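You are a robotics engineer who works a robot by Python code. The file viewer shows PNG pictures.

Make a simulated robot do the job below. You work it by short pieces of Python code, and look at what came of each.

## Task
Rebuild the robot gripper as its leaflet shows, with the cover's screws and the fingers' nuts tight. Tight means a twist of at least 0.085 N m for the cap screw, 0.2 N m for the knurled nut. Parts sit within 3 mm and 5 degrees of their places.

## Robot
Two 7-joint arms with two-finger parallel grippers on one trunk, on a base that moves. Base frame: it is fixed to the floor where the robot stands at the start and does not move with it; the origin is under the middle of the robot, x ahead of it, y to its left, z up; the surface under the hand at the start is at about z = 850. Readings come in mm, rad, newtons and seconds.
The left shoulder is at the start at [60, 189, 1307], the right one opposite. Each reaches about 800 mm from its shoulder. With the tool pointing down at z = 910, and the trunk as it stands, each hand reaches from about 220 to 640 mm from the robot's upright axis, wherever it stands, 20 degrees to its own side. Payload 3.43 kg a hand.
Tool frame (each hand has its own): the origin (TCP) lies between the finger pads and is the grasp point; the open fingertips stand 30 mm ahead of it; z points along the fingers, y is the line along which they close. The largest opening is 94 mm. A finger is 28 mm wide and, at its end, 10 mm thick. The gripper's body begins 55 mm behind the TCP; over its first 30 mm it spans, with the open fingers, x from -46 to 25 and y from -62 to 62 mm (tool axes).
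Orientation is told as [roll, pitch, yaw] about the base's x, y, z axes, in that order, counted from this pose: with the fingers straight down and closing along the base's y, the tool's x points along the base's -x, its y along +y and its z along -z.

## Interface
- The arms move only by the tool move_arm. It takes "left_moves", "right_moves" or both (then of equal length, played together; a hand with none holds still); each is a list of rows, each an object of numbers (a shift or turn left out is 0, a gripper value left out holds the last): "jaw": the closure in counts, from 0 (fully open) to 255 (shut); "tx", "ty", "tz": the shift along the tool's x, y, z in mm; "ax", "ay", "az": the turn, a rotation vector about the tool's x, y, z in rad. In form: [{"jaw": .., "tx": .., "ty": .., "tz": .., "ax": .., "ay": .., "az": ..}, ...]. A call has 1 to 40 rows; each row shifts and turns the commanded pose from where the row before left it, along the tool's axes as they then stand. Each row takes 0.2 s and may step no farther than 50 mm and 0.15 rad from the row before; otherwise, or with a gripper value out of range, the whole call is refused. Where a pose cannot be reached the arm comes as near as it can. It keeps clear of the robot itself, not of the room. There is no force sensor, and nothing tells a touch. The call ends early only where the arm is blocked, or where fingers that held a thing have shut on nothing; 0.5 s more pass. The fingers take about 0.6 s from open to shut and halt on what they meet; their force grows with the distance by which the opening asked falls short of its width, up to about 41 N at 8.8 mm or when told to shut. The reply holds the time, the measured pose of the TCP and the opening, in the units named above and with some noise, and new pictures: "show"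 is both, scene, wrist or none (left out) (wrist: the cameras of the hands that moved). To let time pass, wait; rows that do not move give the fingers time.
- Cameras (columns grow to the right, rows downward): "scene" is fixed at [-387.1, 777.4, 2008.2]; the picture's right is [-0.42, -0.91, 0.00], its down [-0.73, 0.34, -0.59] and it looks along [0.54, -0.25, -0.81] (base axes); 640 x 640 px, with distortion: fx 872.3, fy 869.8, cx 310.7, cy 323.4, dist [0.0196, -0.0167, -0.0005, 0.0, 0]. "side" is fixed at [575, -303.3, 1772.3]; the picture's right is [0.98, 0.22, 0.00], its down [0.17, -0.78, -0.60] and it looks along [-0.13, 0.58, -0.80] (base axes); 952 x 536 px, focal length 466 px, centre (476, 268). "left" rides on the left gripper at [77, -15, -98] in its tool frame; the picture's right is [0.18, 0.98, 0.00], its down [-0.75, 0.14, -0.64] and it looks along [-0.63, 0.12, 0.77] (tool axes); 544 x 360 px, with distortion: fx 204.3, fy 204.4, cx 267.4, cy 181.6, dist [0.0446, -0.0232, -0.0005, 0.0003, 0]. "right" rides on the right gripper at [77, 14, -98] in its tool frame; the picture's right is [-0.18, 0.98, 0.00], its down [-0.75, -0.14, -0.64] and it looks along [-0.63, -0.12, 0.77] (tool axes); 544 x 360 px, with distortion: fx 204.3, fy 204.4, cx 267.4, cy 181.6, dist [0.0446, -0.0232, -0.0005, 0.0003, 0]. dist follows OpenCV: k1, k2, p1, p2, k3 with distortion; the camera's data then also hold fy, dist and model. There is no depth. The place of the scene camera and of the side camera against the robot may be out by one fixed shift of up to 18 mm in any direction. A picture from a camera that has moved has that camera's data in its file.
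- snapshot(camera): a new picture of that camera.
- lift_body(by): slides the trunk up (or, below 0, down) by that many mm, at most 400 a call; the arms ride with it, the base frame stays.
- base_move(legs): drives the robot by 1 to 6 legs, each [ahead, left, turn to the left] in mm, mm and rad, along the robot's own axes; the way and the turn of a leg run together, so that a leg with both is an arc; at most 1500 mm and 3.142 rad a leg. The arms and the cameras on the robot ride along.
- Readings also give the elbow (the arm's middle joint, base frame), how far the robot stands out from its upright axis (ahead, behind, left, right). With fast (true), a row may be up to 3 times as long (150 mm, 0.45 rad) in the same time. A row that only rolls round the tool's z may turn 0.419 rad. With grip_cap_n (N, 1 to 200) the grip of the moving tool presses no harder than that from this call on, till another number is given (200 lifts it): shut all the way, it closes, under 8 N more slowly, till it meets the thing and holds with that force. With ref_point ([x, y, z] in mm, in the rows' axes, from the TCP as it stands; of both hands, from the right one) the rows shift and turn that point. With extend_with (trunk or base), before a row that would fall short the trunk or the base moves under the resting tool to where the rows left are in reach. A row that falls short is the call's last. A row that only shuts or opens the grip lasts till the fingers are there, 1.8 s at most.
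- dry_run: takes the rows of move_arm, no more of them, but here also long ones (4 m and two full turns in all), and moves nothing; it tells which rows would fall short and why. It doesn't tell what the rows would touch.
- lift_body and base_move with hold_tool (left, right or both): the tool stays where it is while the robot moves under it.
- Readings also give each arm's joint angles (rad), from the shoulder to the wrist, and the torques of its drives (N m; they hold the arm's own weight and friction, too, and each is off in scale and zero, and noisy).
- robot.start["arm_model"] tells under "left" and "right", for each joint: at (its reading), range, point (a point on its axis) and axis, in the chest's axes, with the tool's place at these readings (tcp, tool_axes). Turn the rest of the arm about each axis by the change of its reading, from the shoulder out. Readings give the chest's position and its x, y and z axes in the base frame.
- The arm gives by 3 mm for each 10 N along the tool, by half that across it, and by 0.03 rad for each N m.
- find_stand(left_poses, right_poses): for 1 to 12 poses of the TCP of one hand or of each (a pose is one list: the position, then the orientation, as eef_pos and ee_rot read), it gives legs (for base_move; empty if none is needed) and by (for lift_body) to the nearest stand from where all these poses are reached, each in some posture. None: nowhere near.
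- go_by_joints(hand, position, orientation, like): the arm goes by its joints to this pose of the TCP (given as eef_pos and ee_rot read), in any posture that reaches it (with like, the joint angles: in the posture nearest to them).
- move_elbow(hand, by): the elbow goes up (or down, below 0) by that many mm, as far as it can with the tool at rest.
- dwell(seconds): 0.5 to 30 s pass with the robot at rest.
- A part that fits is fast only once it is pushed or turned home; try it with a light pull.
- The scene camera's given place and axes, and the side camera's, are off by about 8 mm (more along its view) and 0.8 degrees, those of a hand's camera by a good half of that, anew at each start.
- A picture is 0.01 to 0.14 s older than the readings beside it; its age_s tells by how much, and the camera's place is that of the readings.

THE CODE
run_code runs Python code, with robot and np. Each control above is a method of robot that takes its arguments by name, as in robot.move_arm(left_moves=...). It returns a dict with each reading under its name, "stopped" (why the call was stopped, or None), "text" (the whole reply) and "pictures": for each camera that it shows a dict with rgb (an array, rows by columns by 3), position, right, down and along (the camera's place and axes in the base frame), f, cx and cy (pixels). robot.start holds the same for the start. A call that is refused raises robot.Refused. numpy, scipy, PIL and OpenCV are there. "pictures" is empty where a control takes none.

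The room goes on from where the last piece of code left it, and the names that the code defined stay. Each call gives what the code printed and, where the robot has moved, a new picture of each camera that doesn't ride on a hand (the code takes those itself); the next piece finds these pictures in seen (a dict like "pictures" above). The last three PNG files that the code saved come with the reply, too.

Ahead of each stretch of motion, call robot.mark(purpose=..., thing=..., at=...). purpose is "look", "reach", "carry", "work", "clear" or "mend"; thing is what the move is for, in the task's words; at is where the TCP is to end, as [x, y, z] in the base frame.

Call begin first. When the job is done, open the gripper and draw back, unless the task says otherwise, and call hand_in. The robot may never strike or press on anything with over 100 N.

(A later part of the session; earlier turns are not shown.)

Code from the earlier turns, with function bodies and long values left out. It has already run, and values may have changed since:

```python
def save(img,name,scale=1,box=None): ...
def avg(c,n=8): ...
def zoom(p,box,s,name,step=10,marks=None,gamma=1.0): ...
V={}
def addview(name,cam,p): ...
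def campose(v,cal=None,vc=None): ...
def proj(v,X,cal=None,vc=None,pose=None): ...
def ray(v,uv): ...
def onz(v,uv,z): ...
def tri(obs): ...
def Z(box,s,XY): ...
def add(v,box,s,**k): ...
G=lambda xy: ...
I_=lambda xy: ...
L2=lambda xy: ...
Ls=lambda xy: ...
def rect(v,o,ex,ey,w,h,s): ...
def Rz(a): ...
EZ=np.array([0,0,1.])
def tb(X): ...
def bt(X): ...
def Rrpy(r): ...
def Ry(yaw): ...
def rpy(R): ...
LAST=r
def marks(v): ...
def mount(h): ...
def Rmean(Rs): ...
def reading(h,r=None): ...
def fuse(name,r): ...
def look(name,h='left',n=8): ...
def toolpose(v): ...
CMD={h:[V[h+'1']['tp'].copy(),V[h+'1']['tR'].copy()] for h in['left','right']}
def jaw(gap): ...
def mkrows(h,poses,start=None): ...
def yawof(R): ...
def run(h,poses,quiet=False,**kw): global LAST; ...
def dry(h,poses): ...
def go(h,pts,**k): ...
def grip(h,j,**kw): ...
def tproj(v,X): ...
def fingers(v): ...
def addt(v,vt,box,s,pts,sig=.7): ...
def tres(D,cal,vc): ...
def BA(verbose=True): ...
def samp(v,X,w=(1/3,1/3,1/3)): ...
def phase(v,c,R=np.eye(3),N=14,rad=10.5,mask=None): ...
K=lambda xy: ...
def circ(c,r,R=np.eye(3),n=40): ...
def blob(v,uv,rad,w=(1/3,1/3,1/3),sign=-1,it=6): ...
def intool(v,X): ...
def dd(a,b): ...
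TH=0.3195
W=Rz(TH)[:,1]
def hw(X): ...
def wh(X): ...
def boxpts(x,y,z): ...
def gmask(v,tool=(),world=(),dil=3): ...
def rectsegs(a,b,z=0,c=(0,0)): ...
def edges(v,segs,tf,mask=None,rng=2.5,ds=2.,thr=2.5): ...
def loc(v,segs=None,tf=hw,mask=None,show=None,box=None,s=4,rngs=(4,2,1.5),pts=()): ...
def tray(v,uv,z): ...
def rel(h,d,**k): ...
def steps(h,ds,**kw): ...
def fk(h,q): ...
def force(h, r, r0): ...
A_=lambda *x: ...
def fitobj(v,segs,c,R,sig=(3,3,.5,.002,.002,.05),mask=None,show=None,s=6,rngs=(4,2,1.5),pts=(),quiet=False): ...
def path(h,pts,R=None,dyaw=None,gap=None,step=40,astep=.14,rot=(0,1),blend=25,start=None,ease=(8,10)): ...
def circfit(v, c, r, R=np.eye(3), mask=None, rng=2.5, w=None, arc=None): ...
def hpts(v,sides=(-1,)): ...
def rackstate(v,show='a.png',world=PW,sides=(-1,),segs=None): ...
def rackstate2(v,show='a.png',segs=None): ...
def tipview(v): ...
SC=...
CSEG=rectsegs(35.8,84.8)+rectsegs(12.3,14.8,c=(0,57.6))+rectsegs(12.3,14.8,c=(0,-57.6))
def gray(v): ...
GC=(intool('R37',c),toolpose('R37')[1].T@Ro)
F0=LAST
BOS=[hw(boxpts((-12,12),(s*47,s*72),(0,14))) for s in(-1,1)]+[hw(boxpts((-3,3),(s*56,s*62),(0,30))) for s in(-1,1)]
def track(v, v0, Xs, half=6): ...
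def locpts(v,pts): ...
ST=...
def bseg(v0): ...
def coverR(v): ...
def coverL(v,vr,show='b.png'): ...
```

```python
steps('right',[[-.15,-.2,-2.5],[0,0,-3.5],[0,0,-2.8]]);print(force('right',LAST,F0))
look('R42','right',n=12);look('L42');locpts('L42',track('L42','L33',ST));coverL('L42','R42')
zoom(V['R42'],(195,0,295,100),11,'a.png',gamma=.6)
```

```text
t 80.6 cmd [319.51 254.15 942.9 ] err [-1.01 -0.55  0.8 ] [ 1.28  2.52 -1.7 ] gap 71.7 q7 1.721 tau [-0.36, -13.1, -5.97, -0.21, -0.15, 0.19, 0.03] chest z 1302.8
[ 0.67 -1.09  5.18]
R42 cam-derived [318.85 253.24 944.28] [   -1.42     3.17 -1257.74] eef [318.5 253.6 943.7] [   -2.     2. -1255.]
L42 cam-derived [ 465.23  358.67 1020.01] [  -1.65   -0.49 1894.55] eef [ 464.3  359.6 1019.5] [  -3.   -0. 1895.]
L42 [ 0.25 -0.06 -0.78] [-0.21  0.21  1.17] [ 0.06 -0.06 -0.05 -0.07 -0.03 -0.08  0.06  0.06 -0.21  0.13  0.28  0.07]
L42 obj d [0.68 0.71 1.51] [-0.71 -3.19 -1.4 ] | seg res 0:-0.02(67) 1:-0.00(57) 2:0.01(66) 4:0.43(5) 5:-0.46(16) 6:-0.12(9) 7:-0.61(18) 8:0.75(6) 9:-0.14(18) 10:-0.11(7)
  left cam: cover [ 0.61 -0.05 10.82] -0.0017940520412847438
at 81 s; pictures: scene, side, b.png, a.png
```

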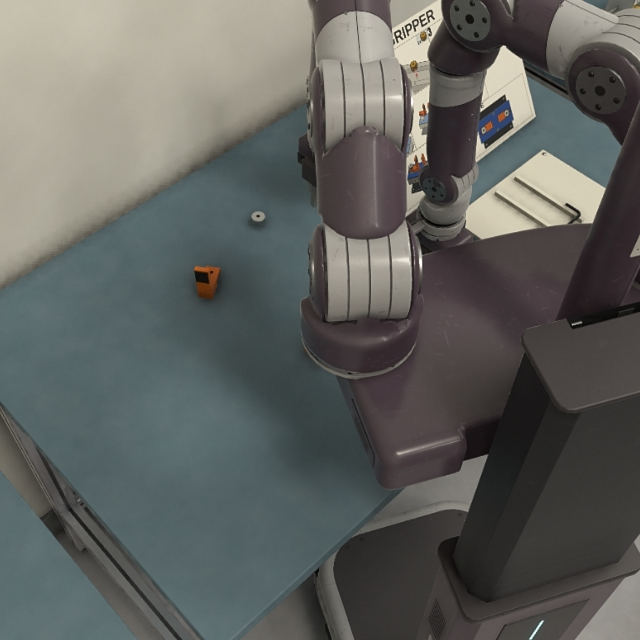

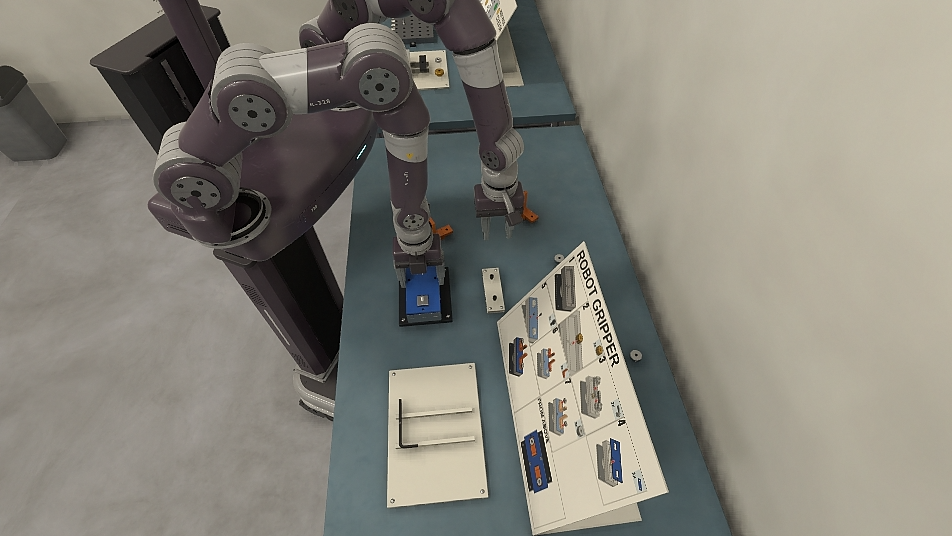

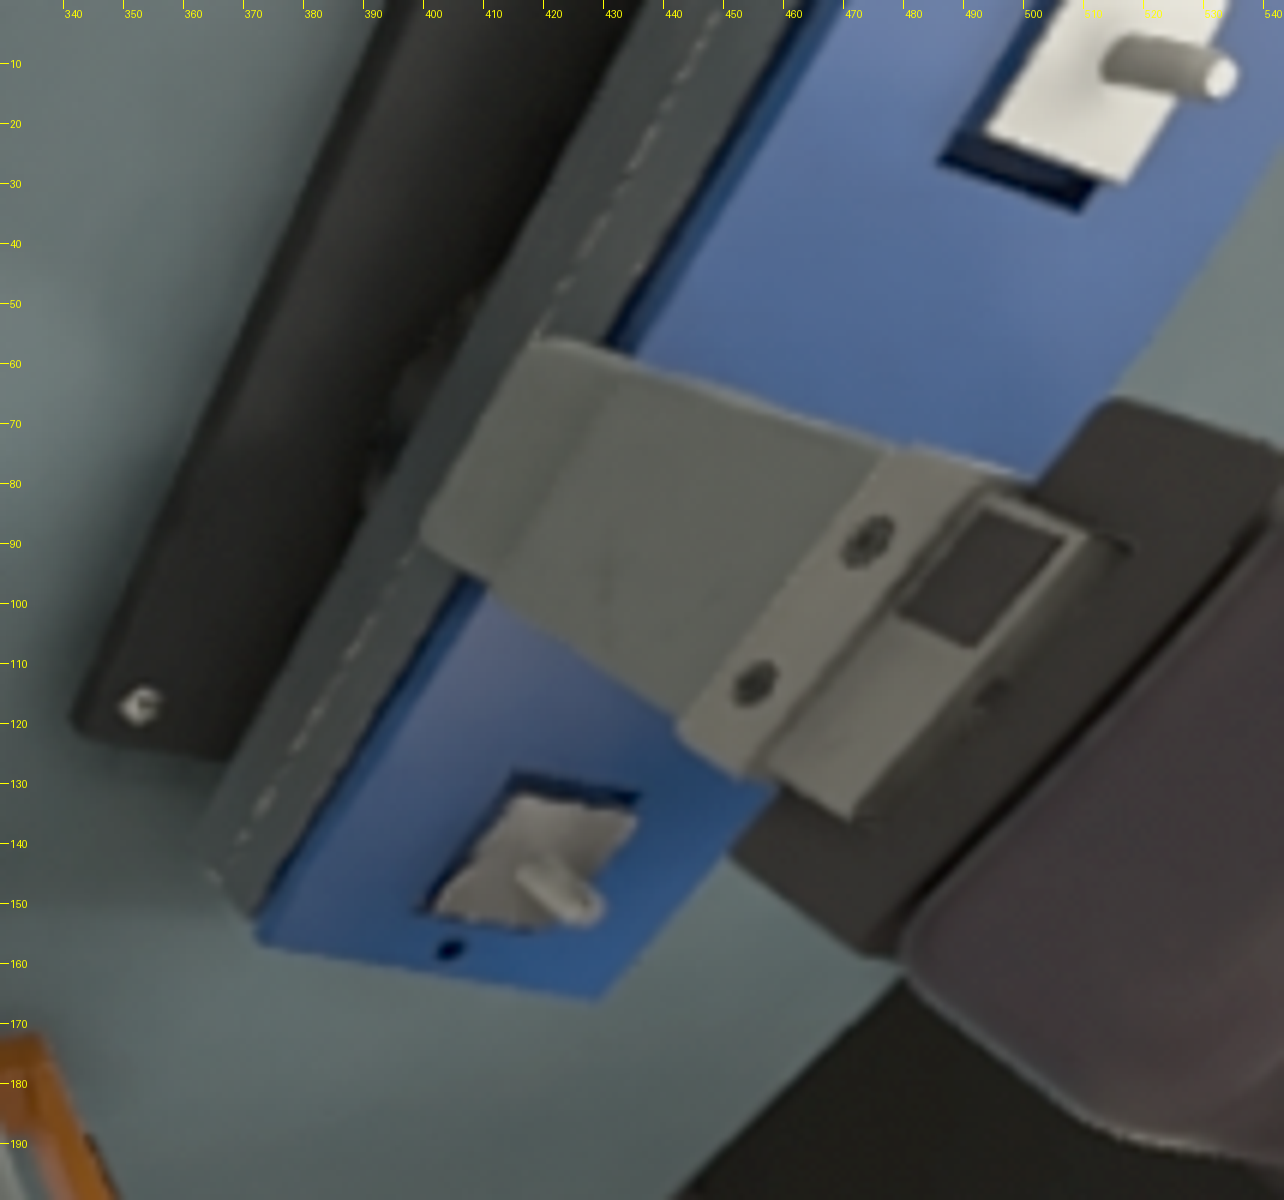

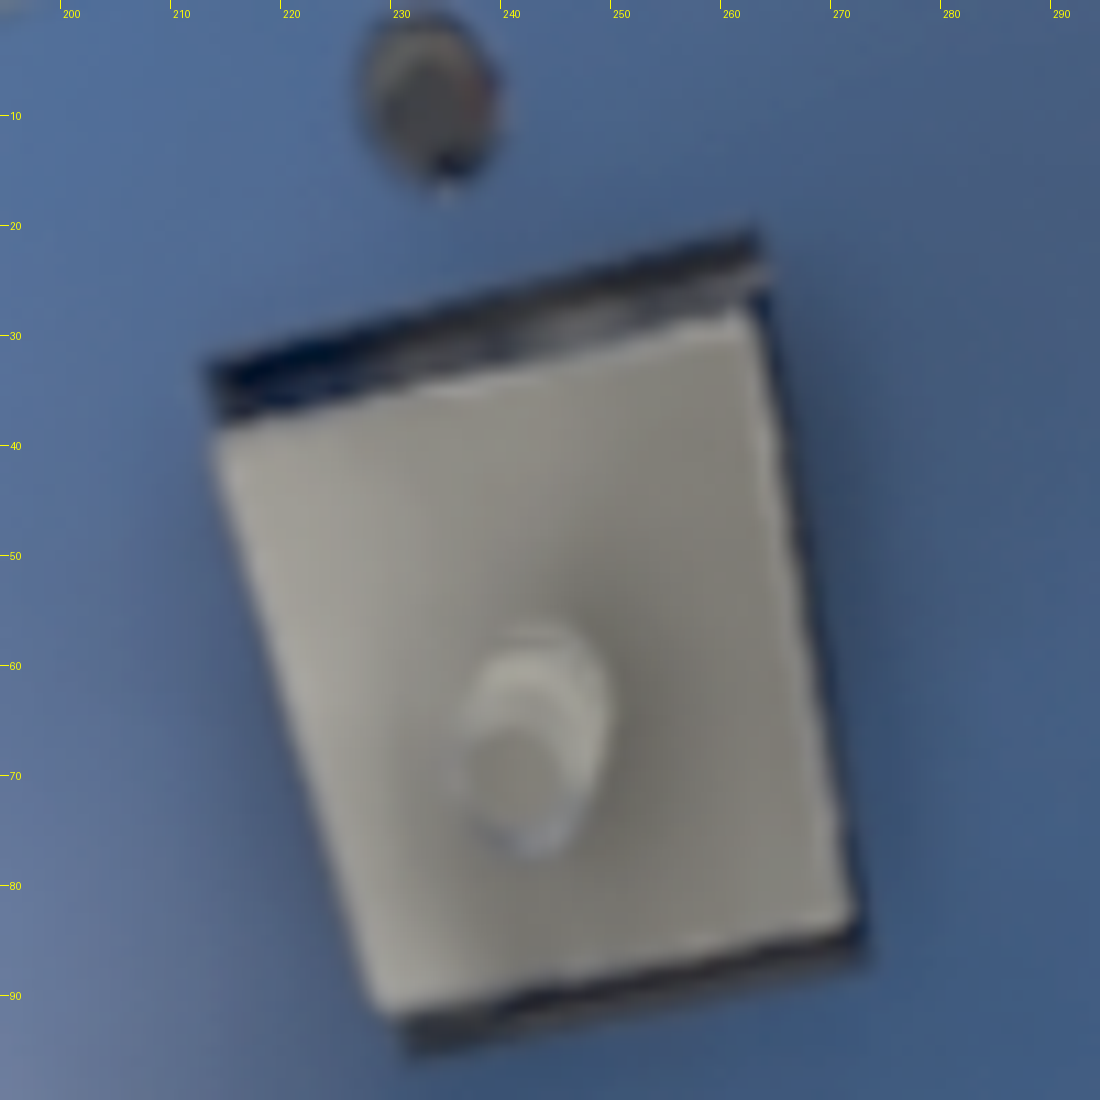

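```python
steps('right',[[-.4,0,-.8],[0,0,-1.5],[0,0,-1.2]]);print(force('right',LAST,F0))
look('R43','right',n=12);look('L43');locpts('L43',track('L43','L33',ST));coverL('L43','R43')
zoom(V['R43'],(195,0,295,100),11,'a.png',gamma=.6)
```

```text
t 81.3 cmd [319.13 254.03 939.4 ] err [-0.73 -0.13  4.1 ] [-1.86  8.86 -0.7 ] gap 71.7 q7 1.712 tau [-0.5, -11.35, -5.59, -0.7, 0.17, -0.32, 0.04] chest z 1302.9
[-1.01 -1.37 12.82]
R43 cam-derived [318.58 253.51 943.97] [   -9.03    -0.5  -1253.57] eef [318.4 253.9 943.5] [   -9.     1. -1254.]
L43 cam-derived [ 464.95  358.41 1020.03] [  -1.88   -0.75 1894.47] eef [ 464.1  359.3 1019.5] [  -3.   -2. 1895.]
L43 [ 0.3  -0.14 -0.91] [0.08 0.49 0.23] [ 0.01  0.02 -0.03 -0.1  -0.02 -0.04  0.09  0.21 -0.05 -0.07  0.04  0.06]
L43 obj d [0.74 0.36 0.74] [ 0.43 -4.49 -0.03] | seg res 0:-0.09(53) 1:-0.03(57) 2:0.01(56) 4:0.33(7) 5:-0.30(16) 6:-0.19(12) 7:-0.63(18) 8:0.27(3) 9:-0.14(18) 10:-0.07(7)
  left cam: cover [ 0.3  -0.13  9.8 ] 0.002150761639177823
at 81 s; pictures: scene, side, b.png, a.png
```

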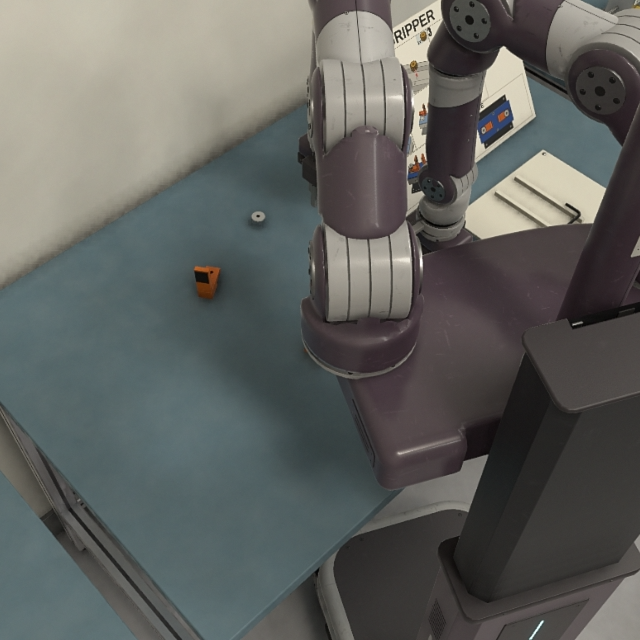

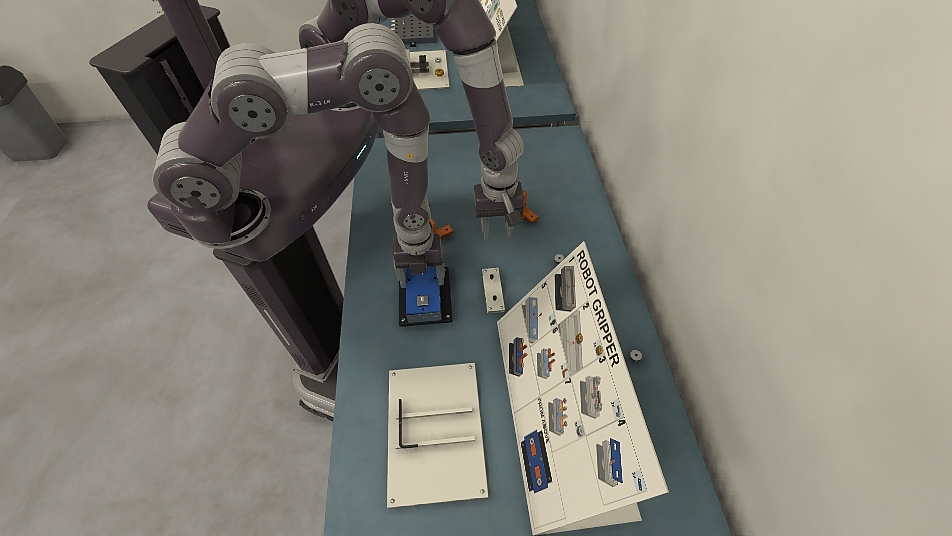

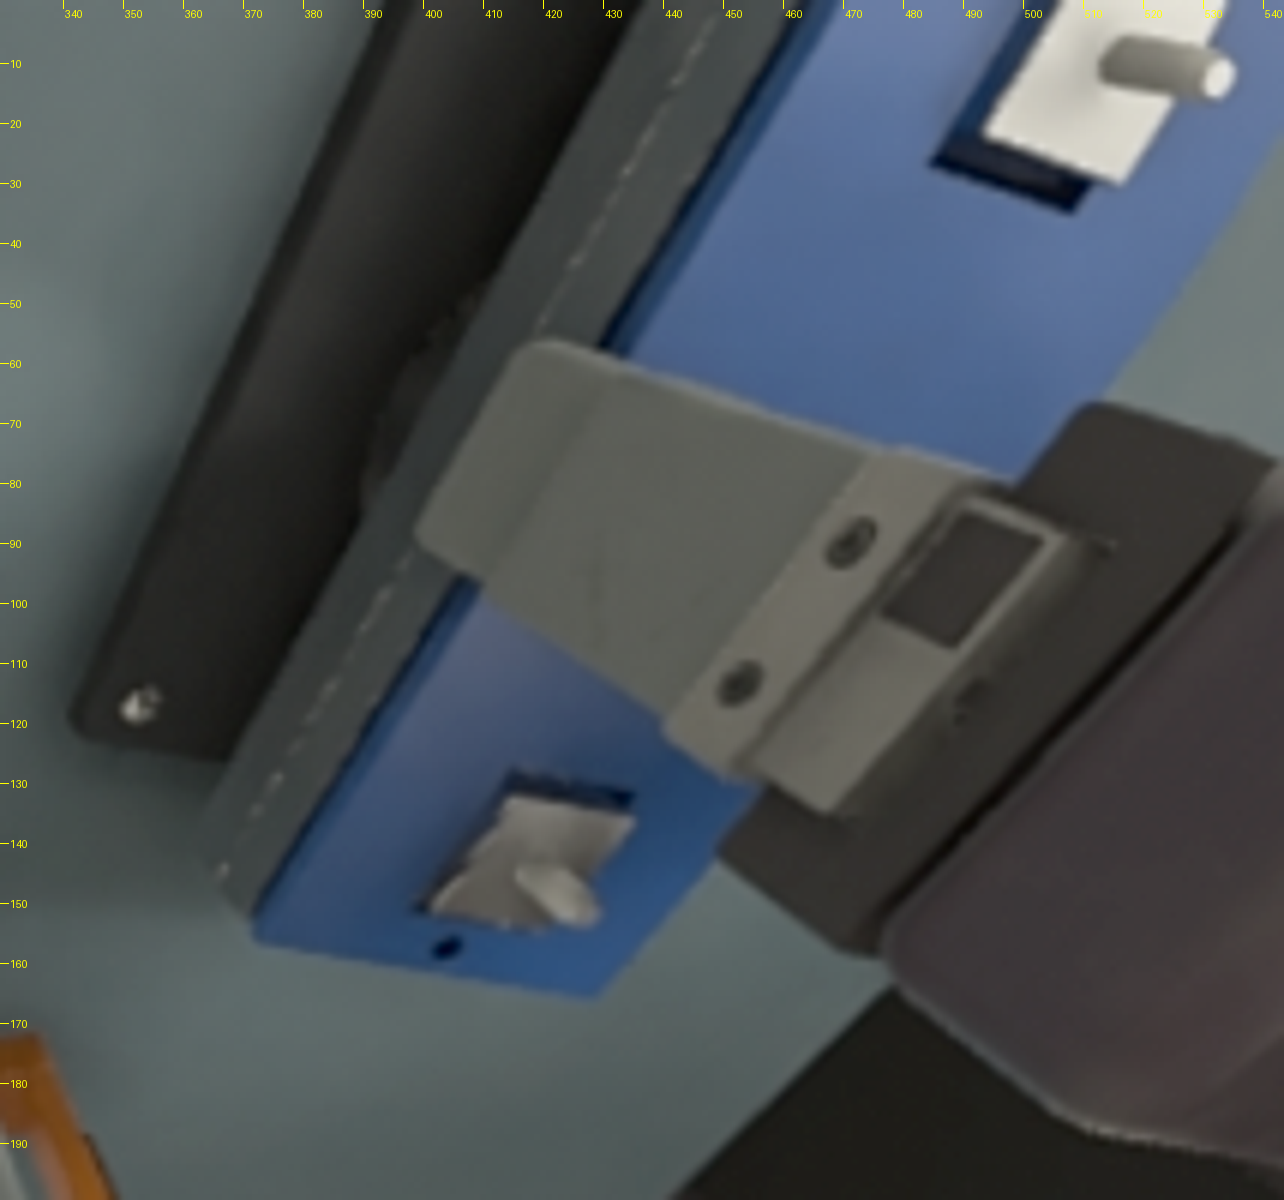

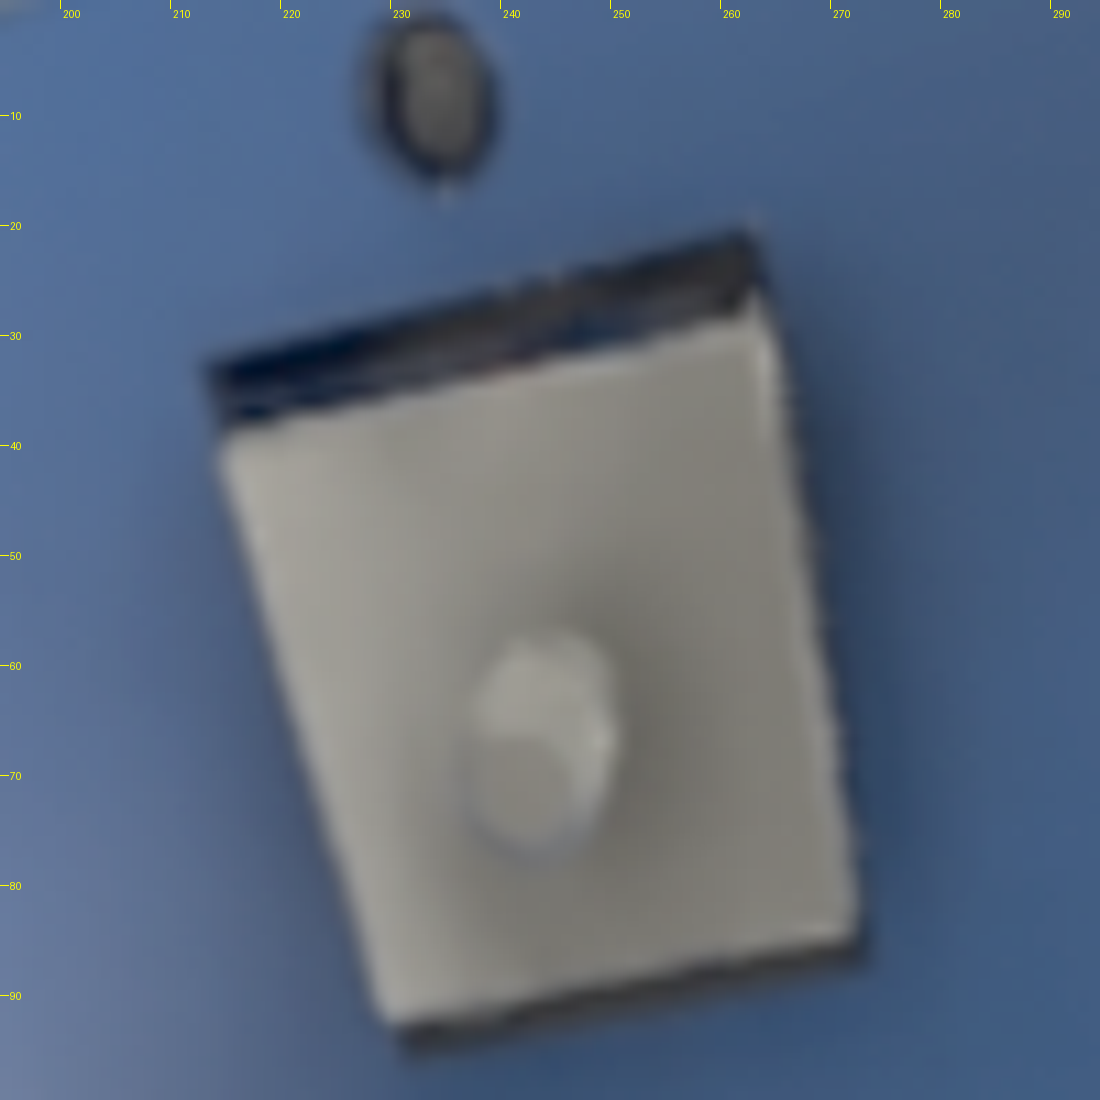

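```python
ims=[]
for v in['L39','L40','L42','L43']:
    a=rect(v,hw([35.8,95,28]),-W,-EZ,150,40,8);a=(255*(a/255.)**.6).astype(np.uint8)
    for z in(0,4,8,20): a[int((28-z)*8),::8]=(0,255,0)
    ims.append(a)
save(np.vstack(ims),'a.png')
M=[proj('L8',hw(circ([0,s*78.5,z],r))) for s in(-1,1) for z,r in[(0,2.5),(4,1.7)]]
a=zoom(V['L8'],(135,145,160,170),25,'b.png',marks=M,gamma=.8);b=zoom(V['L8'],(362,138,387,163),25,'b.png',marks=M,gamma=.8);save(np.hstack([a,b]),'b.png')
look('D43','side');zoom(V['D43'],(390,260,455,330),15,'c.png',gamma=.7)
```

```text
at 81 s; pictures: a.png, b.png, c.png
```

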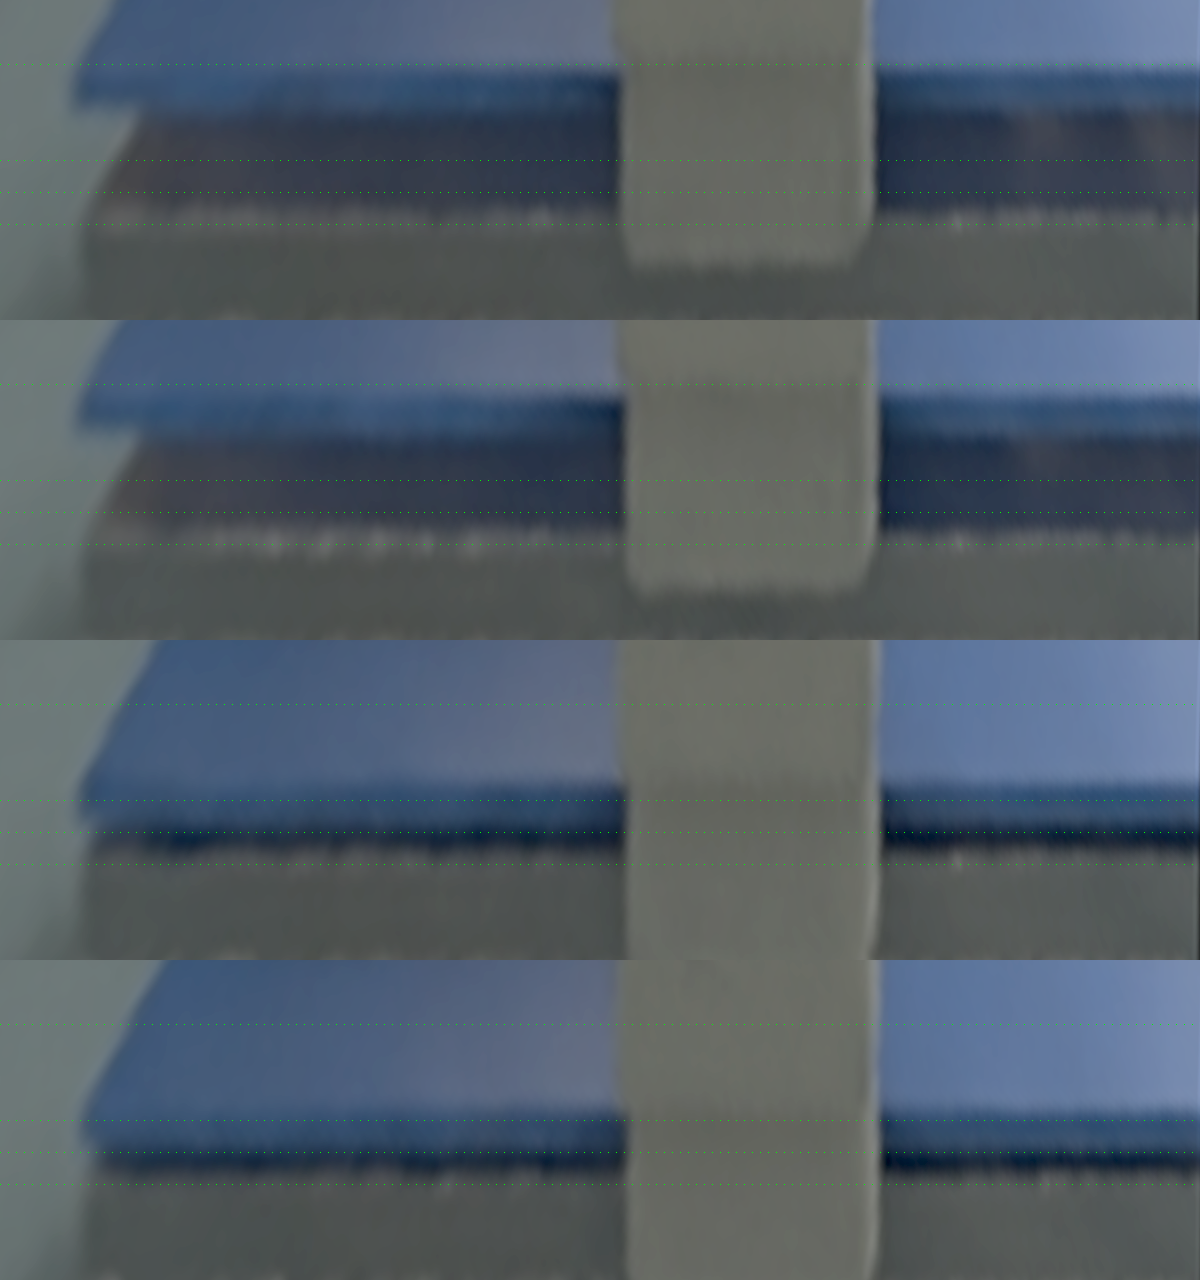

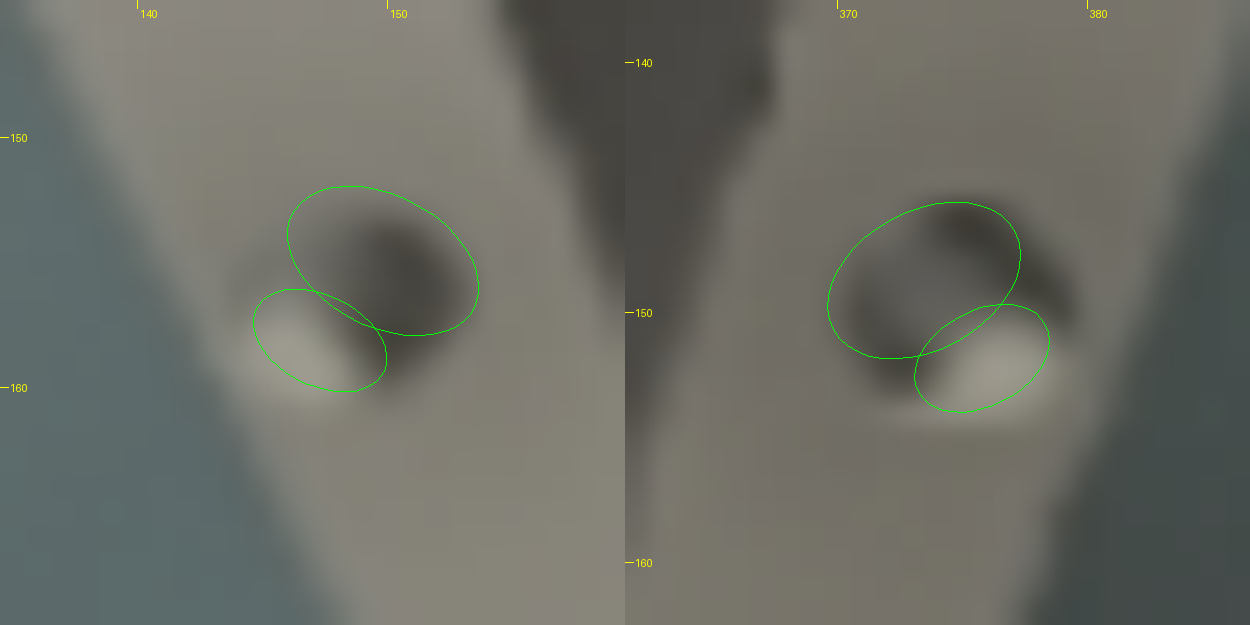

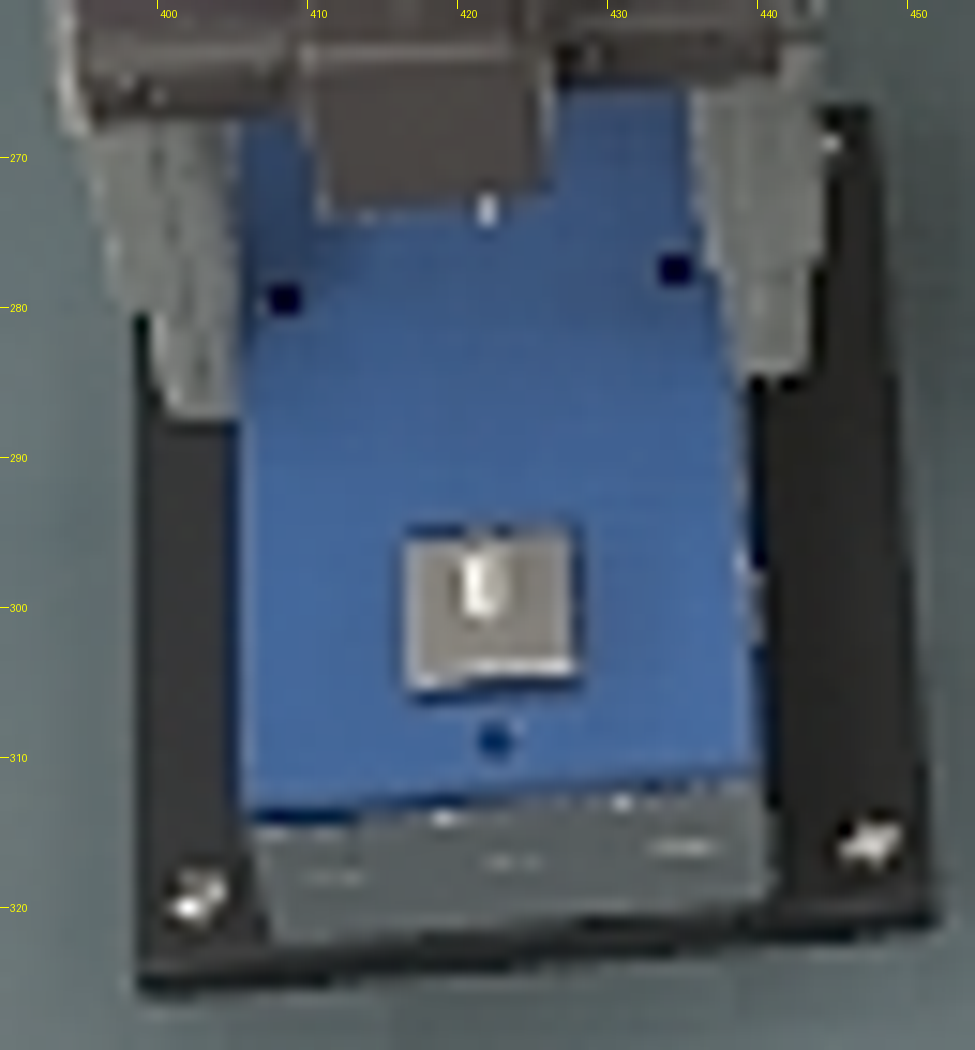

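```python
p,R=CMD['right']
run('right',[(p+[0,0,3],R,None),(p+[0,0,3.5],R,jaw(80))])
look('R44','right',n=12);look('L44');locpts('L44',track('L44','L33',ST))
ims=[]
for v in['L33','L43','L44']:
    a=rect(v,hw([35.8,95,28]),-W,-EZ,150,40,8);a=(255*(a/255.)**.6).astype(np.uint8)
    for z in(0,4,8,20): a[int((28-z)*8),::8]=(0,255,0)
    ims.append(a)
save(np.vstack(ims),'b.png')
zoom(V['R44'],(140,0,400,230),5,'a.png',gamma=.7)
```

```text
t 82.2 cmd [319.13 254.03 942.9 ] err [-0.53 -1.33  0.6 ] [ 0.62 -1.9   0.3 ] gap 79.9 q7 1.703 tau [-0.25, -14.52, -6.78, -0.35, -0.14, -0.15, 0.04] chest z 1302.7
R44 cam-derived [317.41 252.35 943.77] [    3.17     1.11 -1251.74] eef [318.6 252.7 943.5] [    2.     0. -1253.]
L44 cam-derived [ 465.13  358.68 1020.02] [  -1.64   -0.57 1894.58] eef [ 464.3  359.6 1019.5] [  -3.   -0. 1895.]
L44 [ 0.24 -0.01 -0.97] [-0.2   0.75  0.03] [ 0.07 -0.05 -0.1  -0.04 -0.03 -0.    0.01  0.18 -0.01 -0.24  0.11  0.24]
at 82 s; pictures: scene, side, b.png, a.png
```

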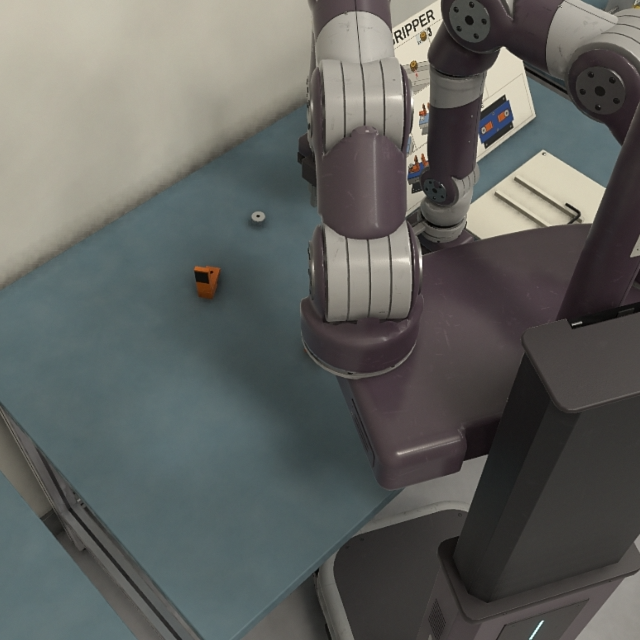

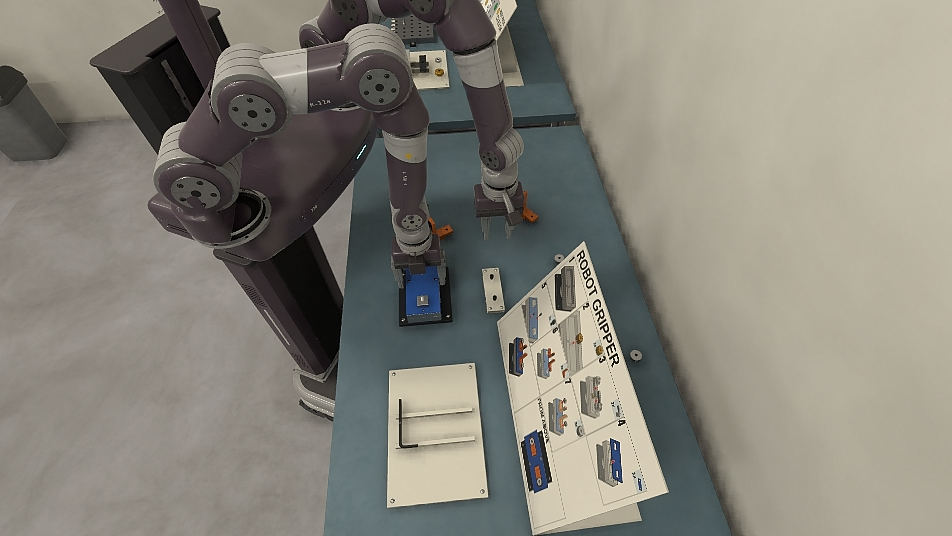

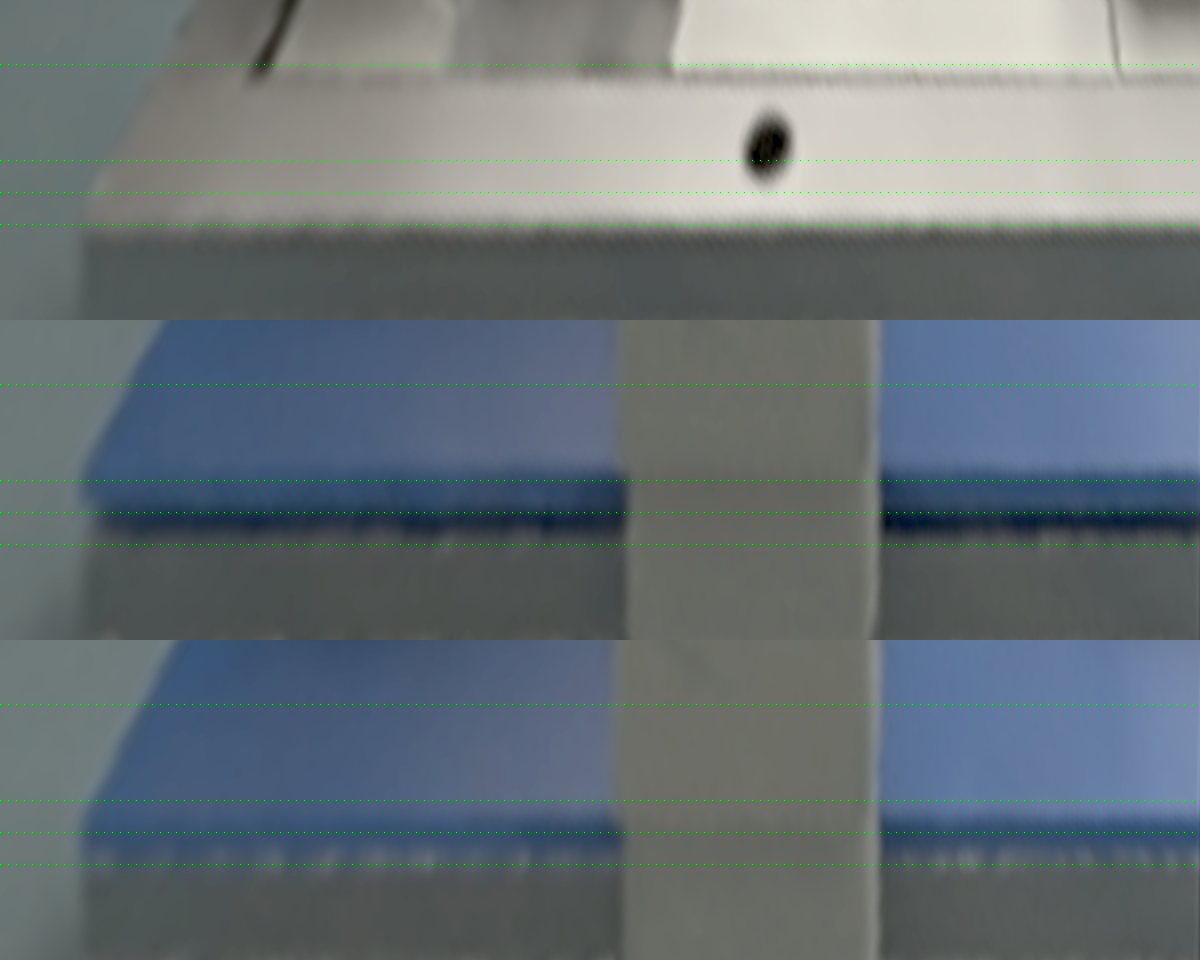

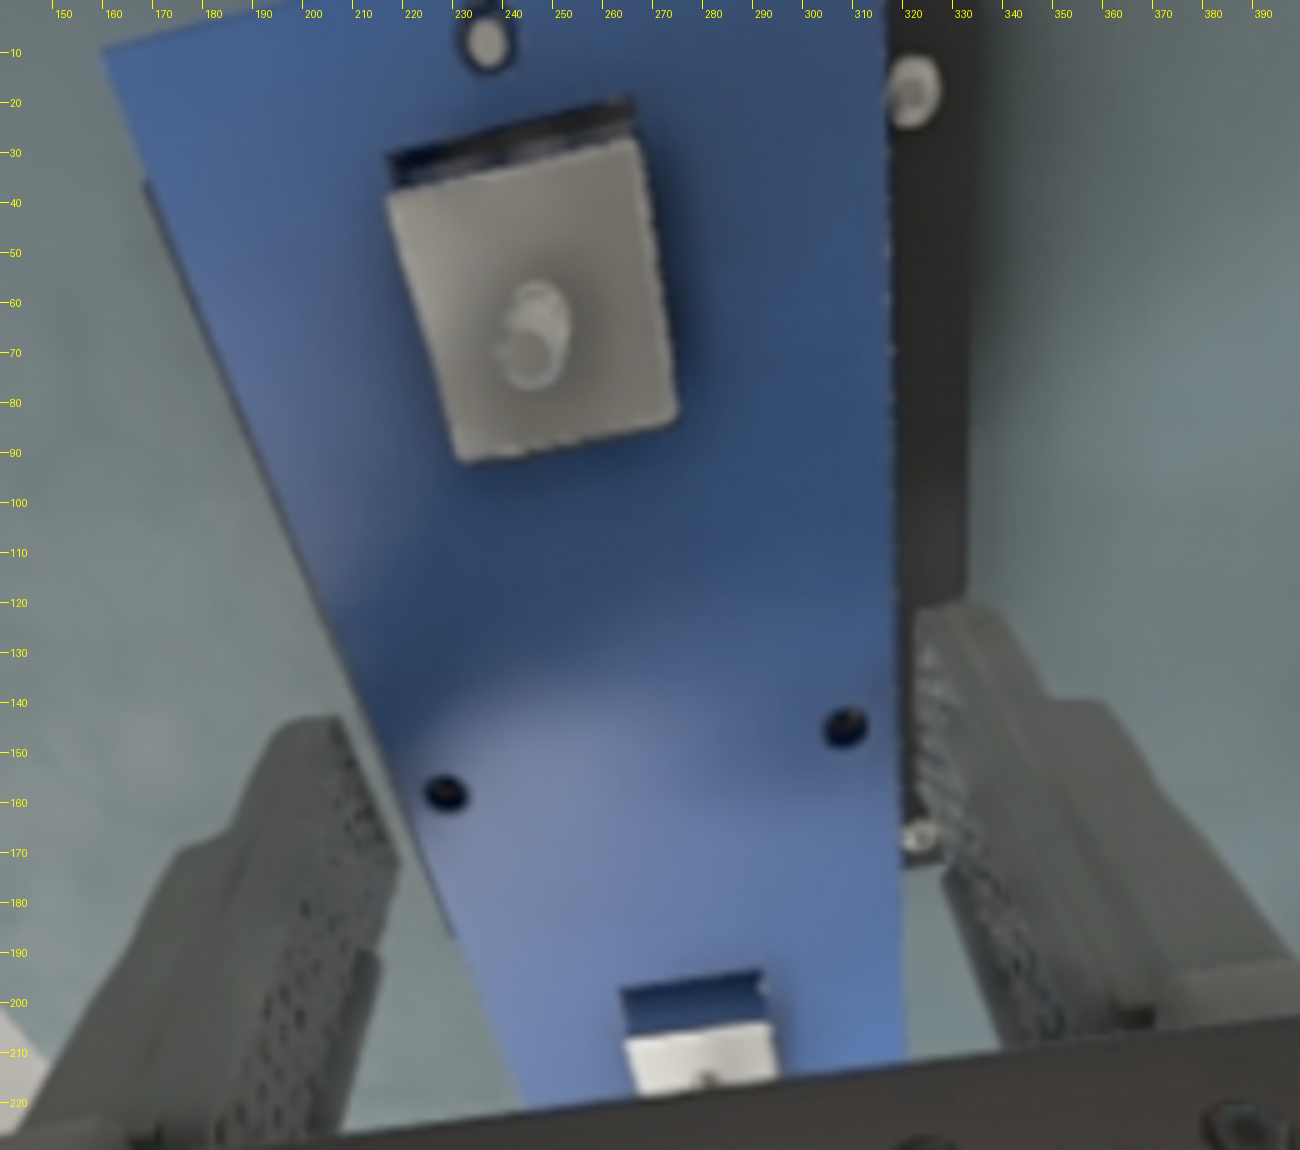

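```python
p=CMD['right'][0];T=hw([0,-208,75])
robot.mark(purpose='clear',thing='cover',at=list(T))
ps=path('right',[[p[0],p[1],1000],T],R=Ry(.65),blend=25,rot=(.17,1),astep=.148)
dry('right',ps);run('right',ps)
robot.mark(purpose='reach',thing='cap screw',at=[SC[0][0],SC[0][1],895])
go('left',[[SC[0][0]-1,SC[0][1]+.8,960],[SC[0][0]-1,SC[0][1]+.8,915]],gap=22)
look('L45',n=16);look('R45','right')
zoom(V['L45'],(225,110,305,170),16,'a.png',gamma=.5,marks=[proj('L45',SC[0])])
zoom(V['L45'],(245,15,325,75),16,'b.png',gamma=.5,marks=[proj('L45',SC[1])])
zoom(V['R45'],(344,60,544,240),6,'c.png',gamma=.7)
```

```text
every row is in reach
t 86.7 cmd [384.13  56.13 986.3 ] err [-0.13  0.77  1.4 ] [ 4.21 -0.56  5.  ] gap 79.9 q7 -0.897 tau [-0.47, -16.04, -7.0, -1.08, -0.07, -0.01, 0.02] chest z 1303.1
t 88.6 cmd [460.16 333.27 915.  ] err [ 1.54 -0.57 -0.9 ] [3.16 0.   4.7 ] gap 22.4 q7 2.349 tau [0.13, -14.06, -6.69, -1.49, 0.02, -0.11, -0.05] chest z 1303.1
L45 cam-derived [461.38 331.65 914.  ] [  -2.62   -4.36 1894.93] eef [461.7 332.7 914.1] [  -1.   -3. 1895.]
R45 cam-derived [383.04  56.32 988.26] [  2.82  -1.31 653.47] eef [383.9  56.8 987.7] [  3.  -3. 655.]
at 89 s; pictures: scene, side, a.png, b.png, c.png
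```

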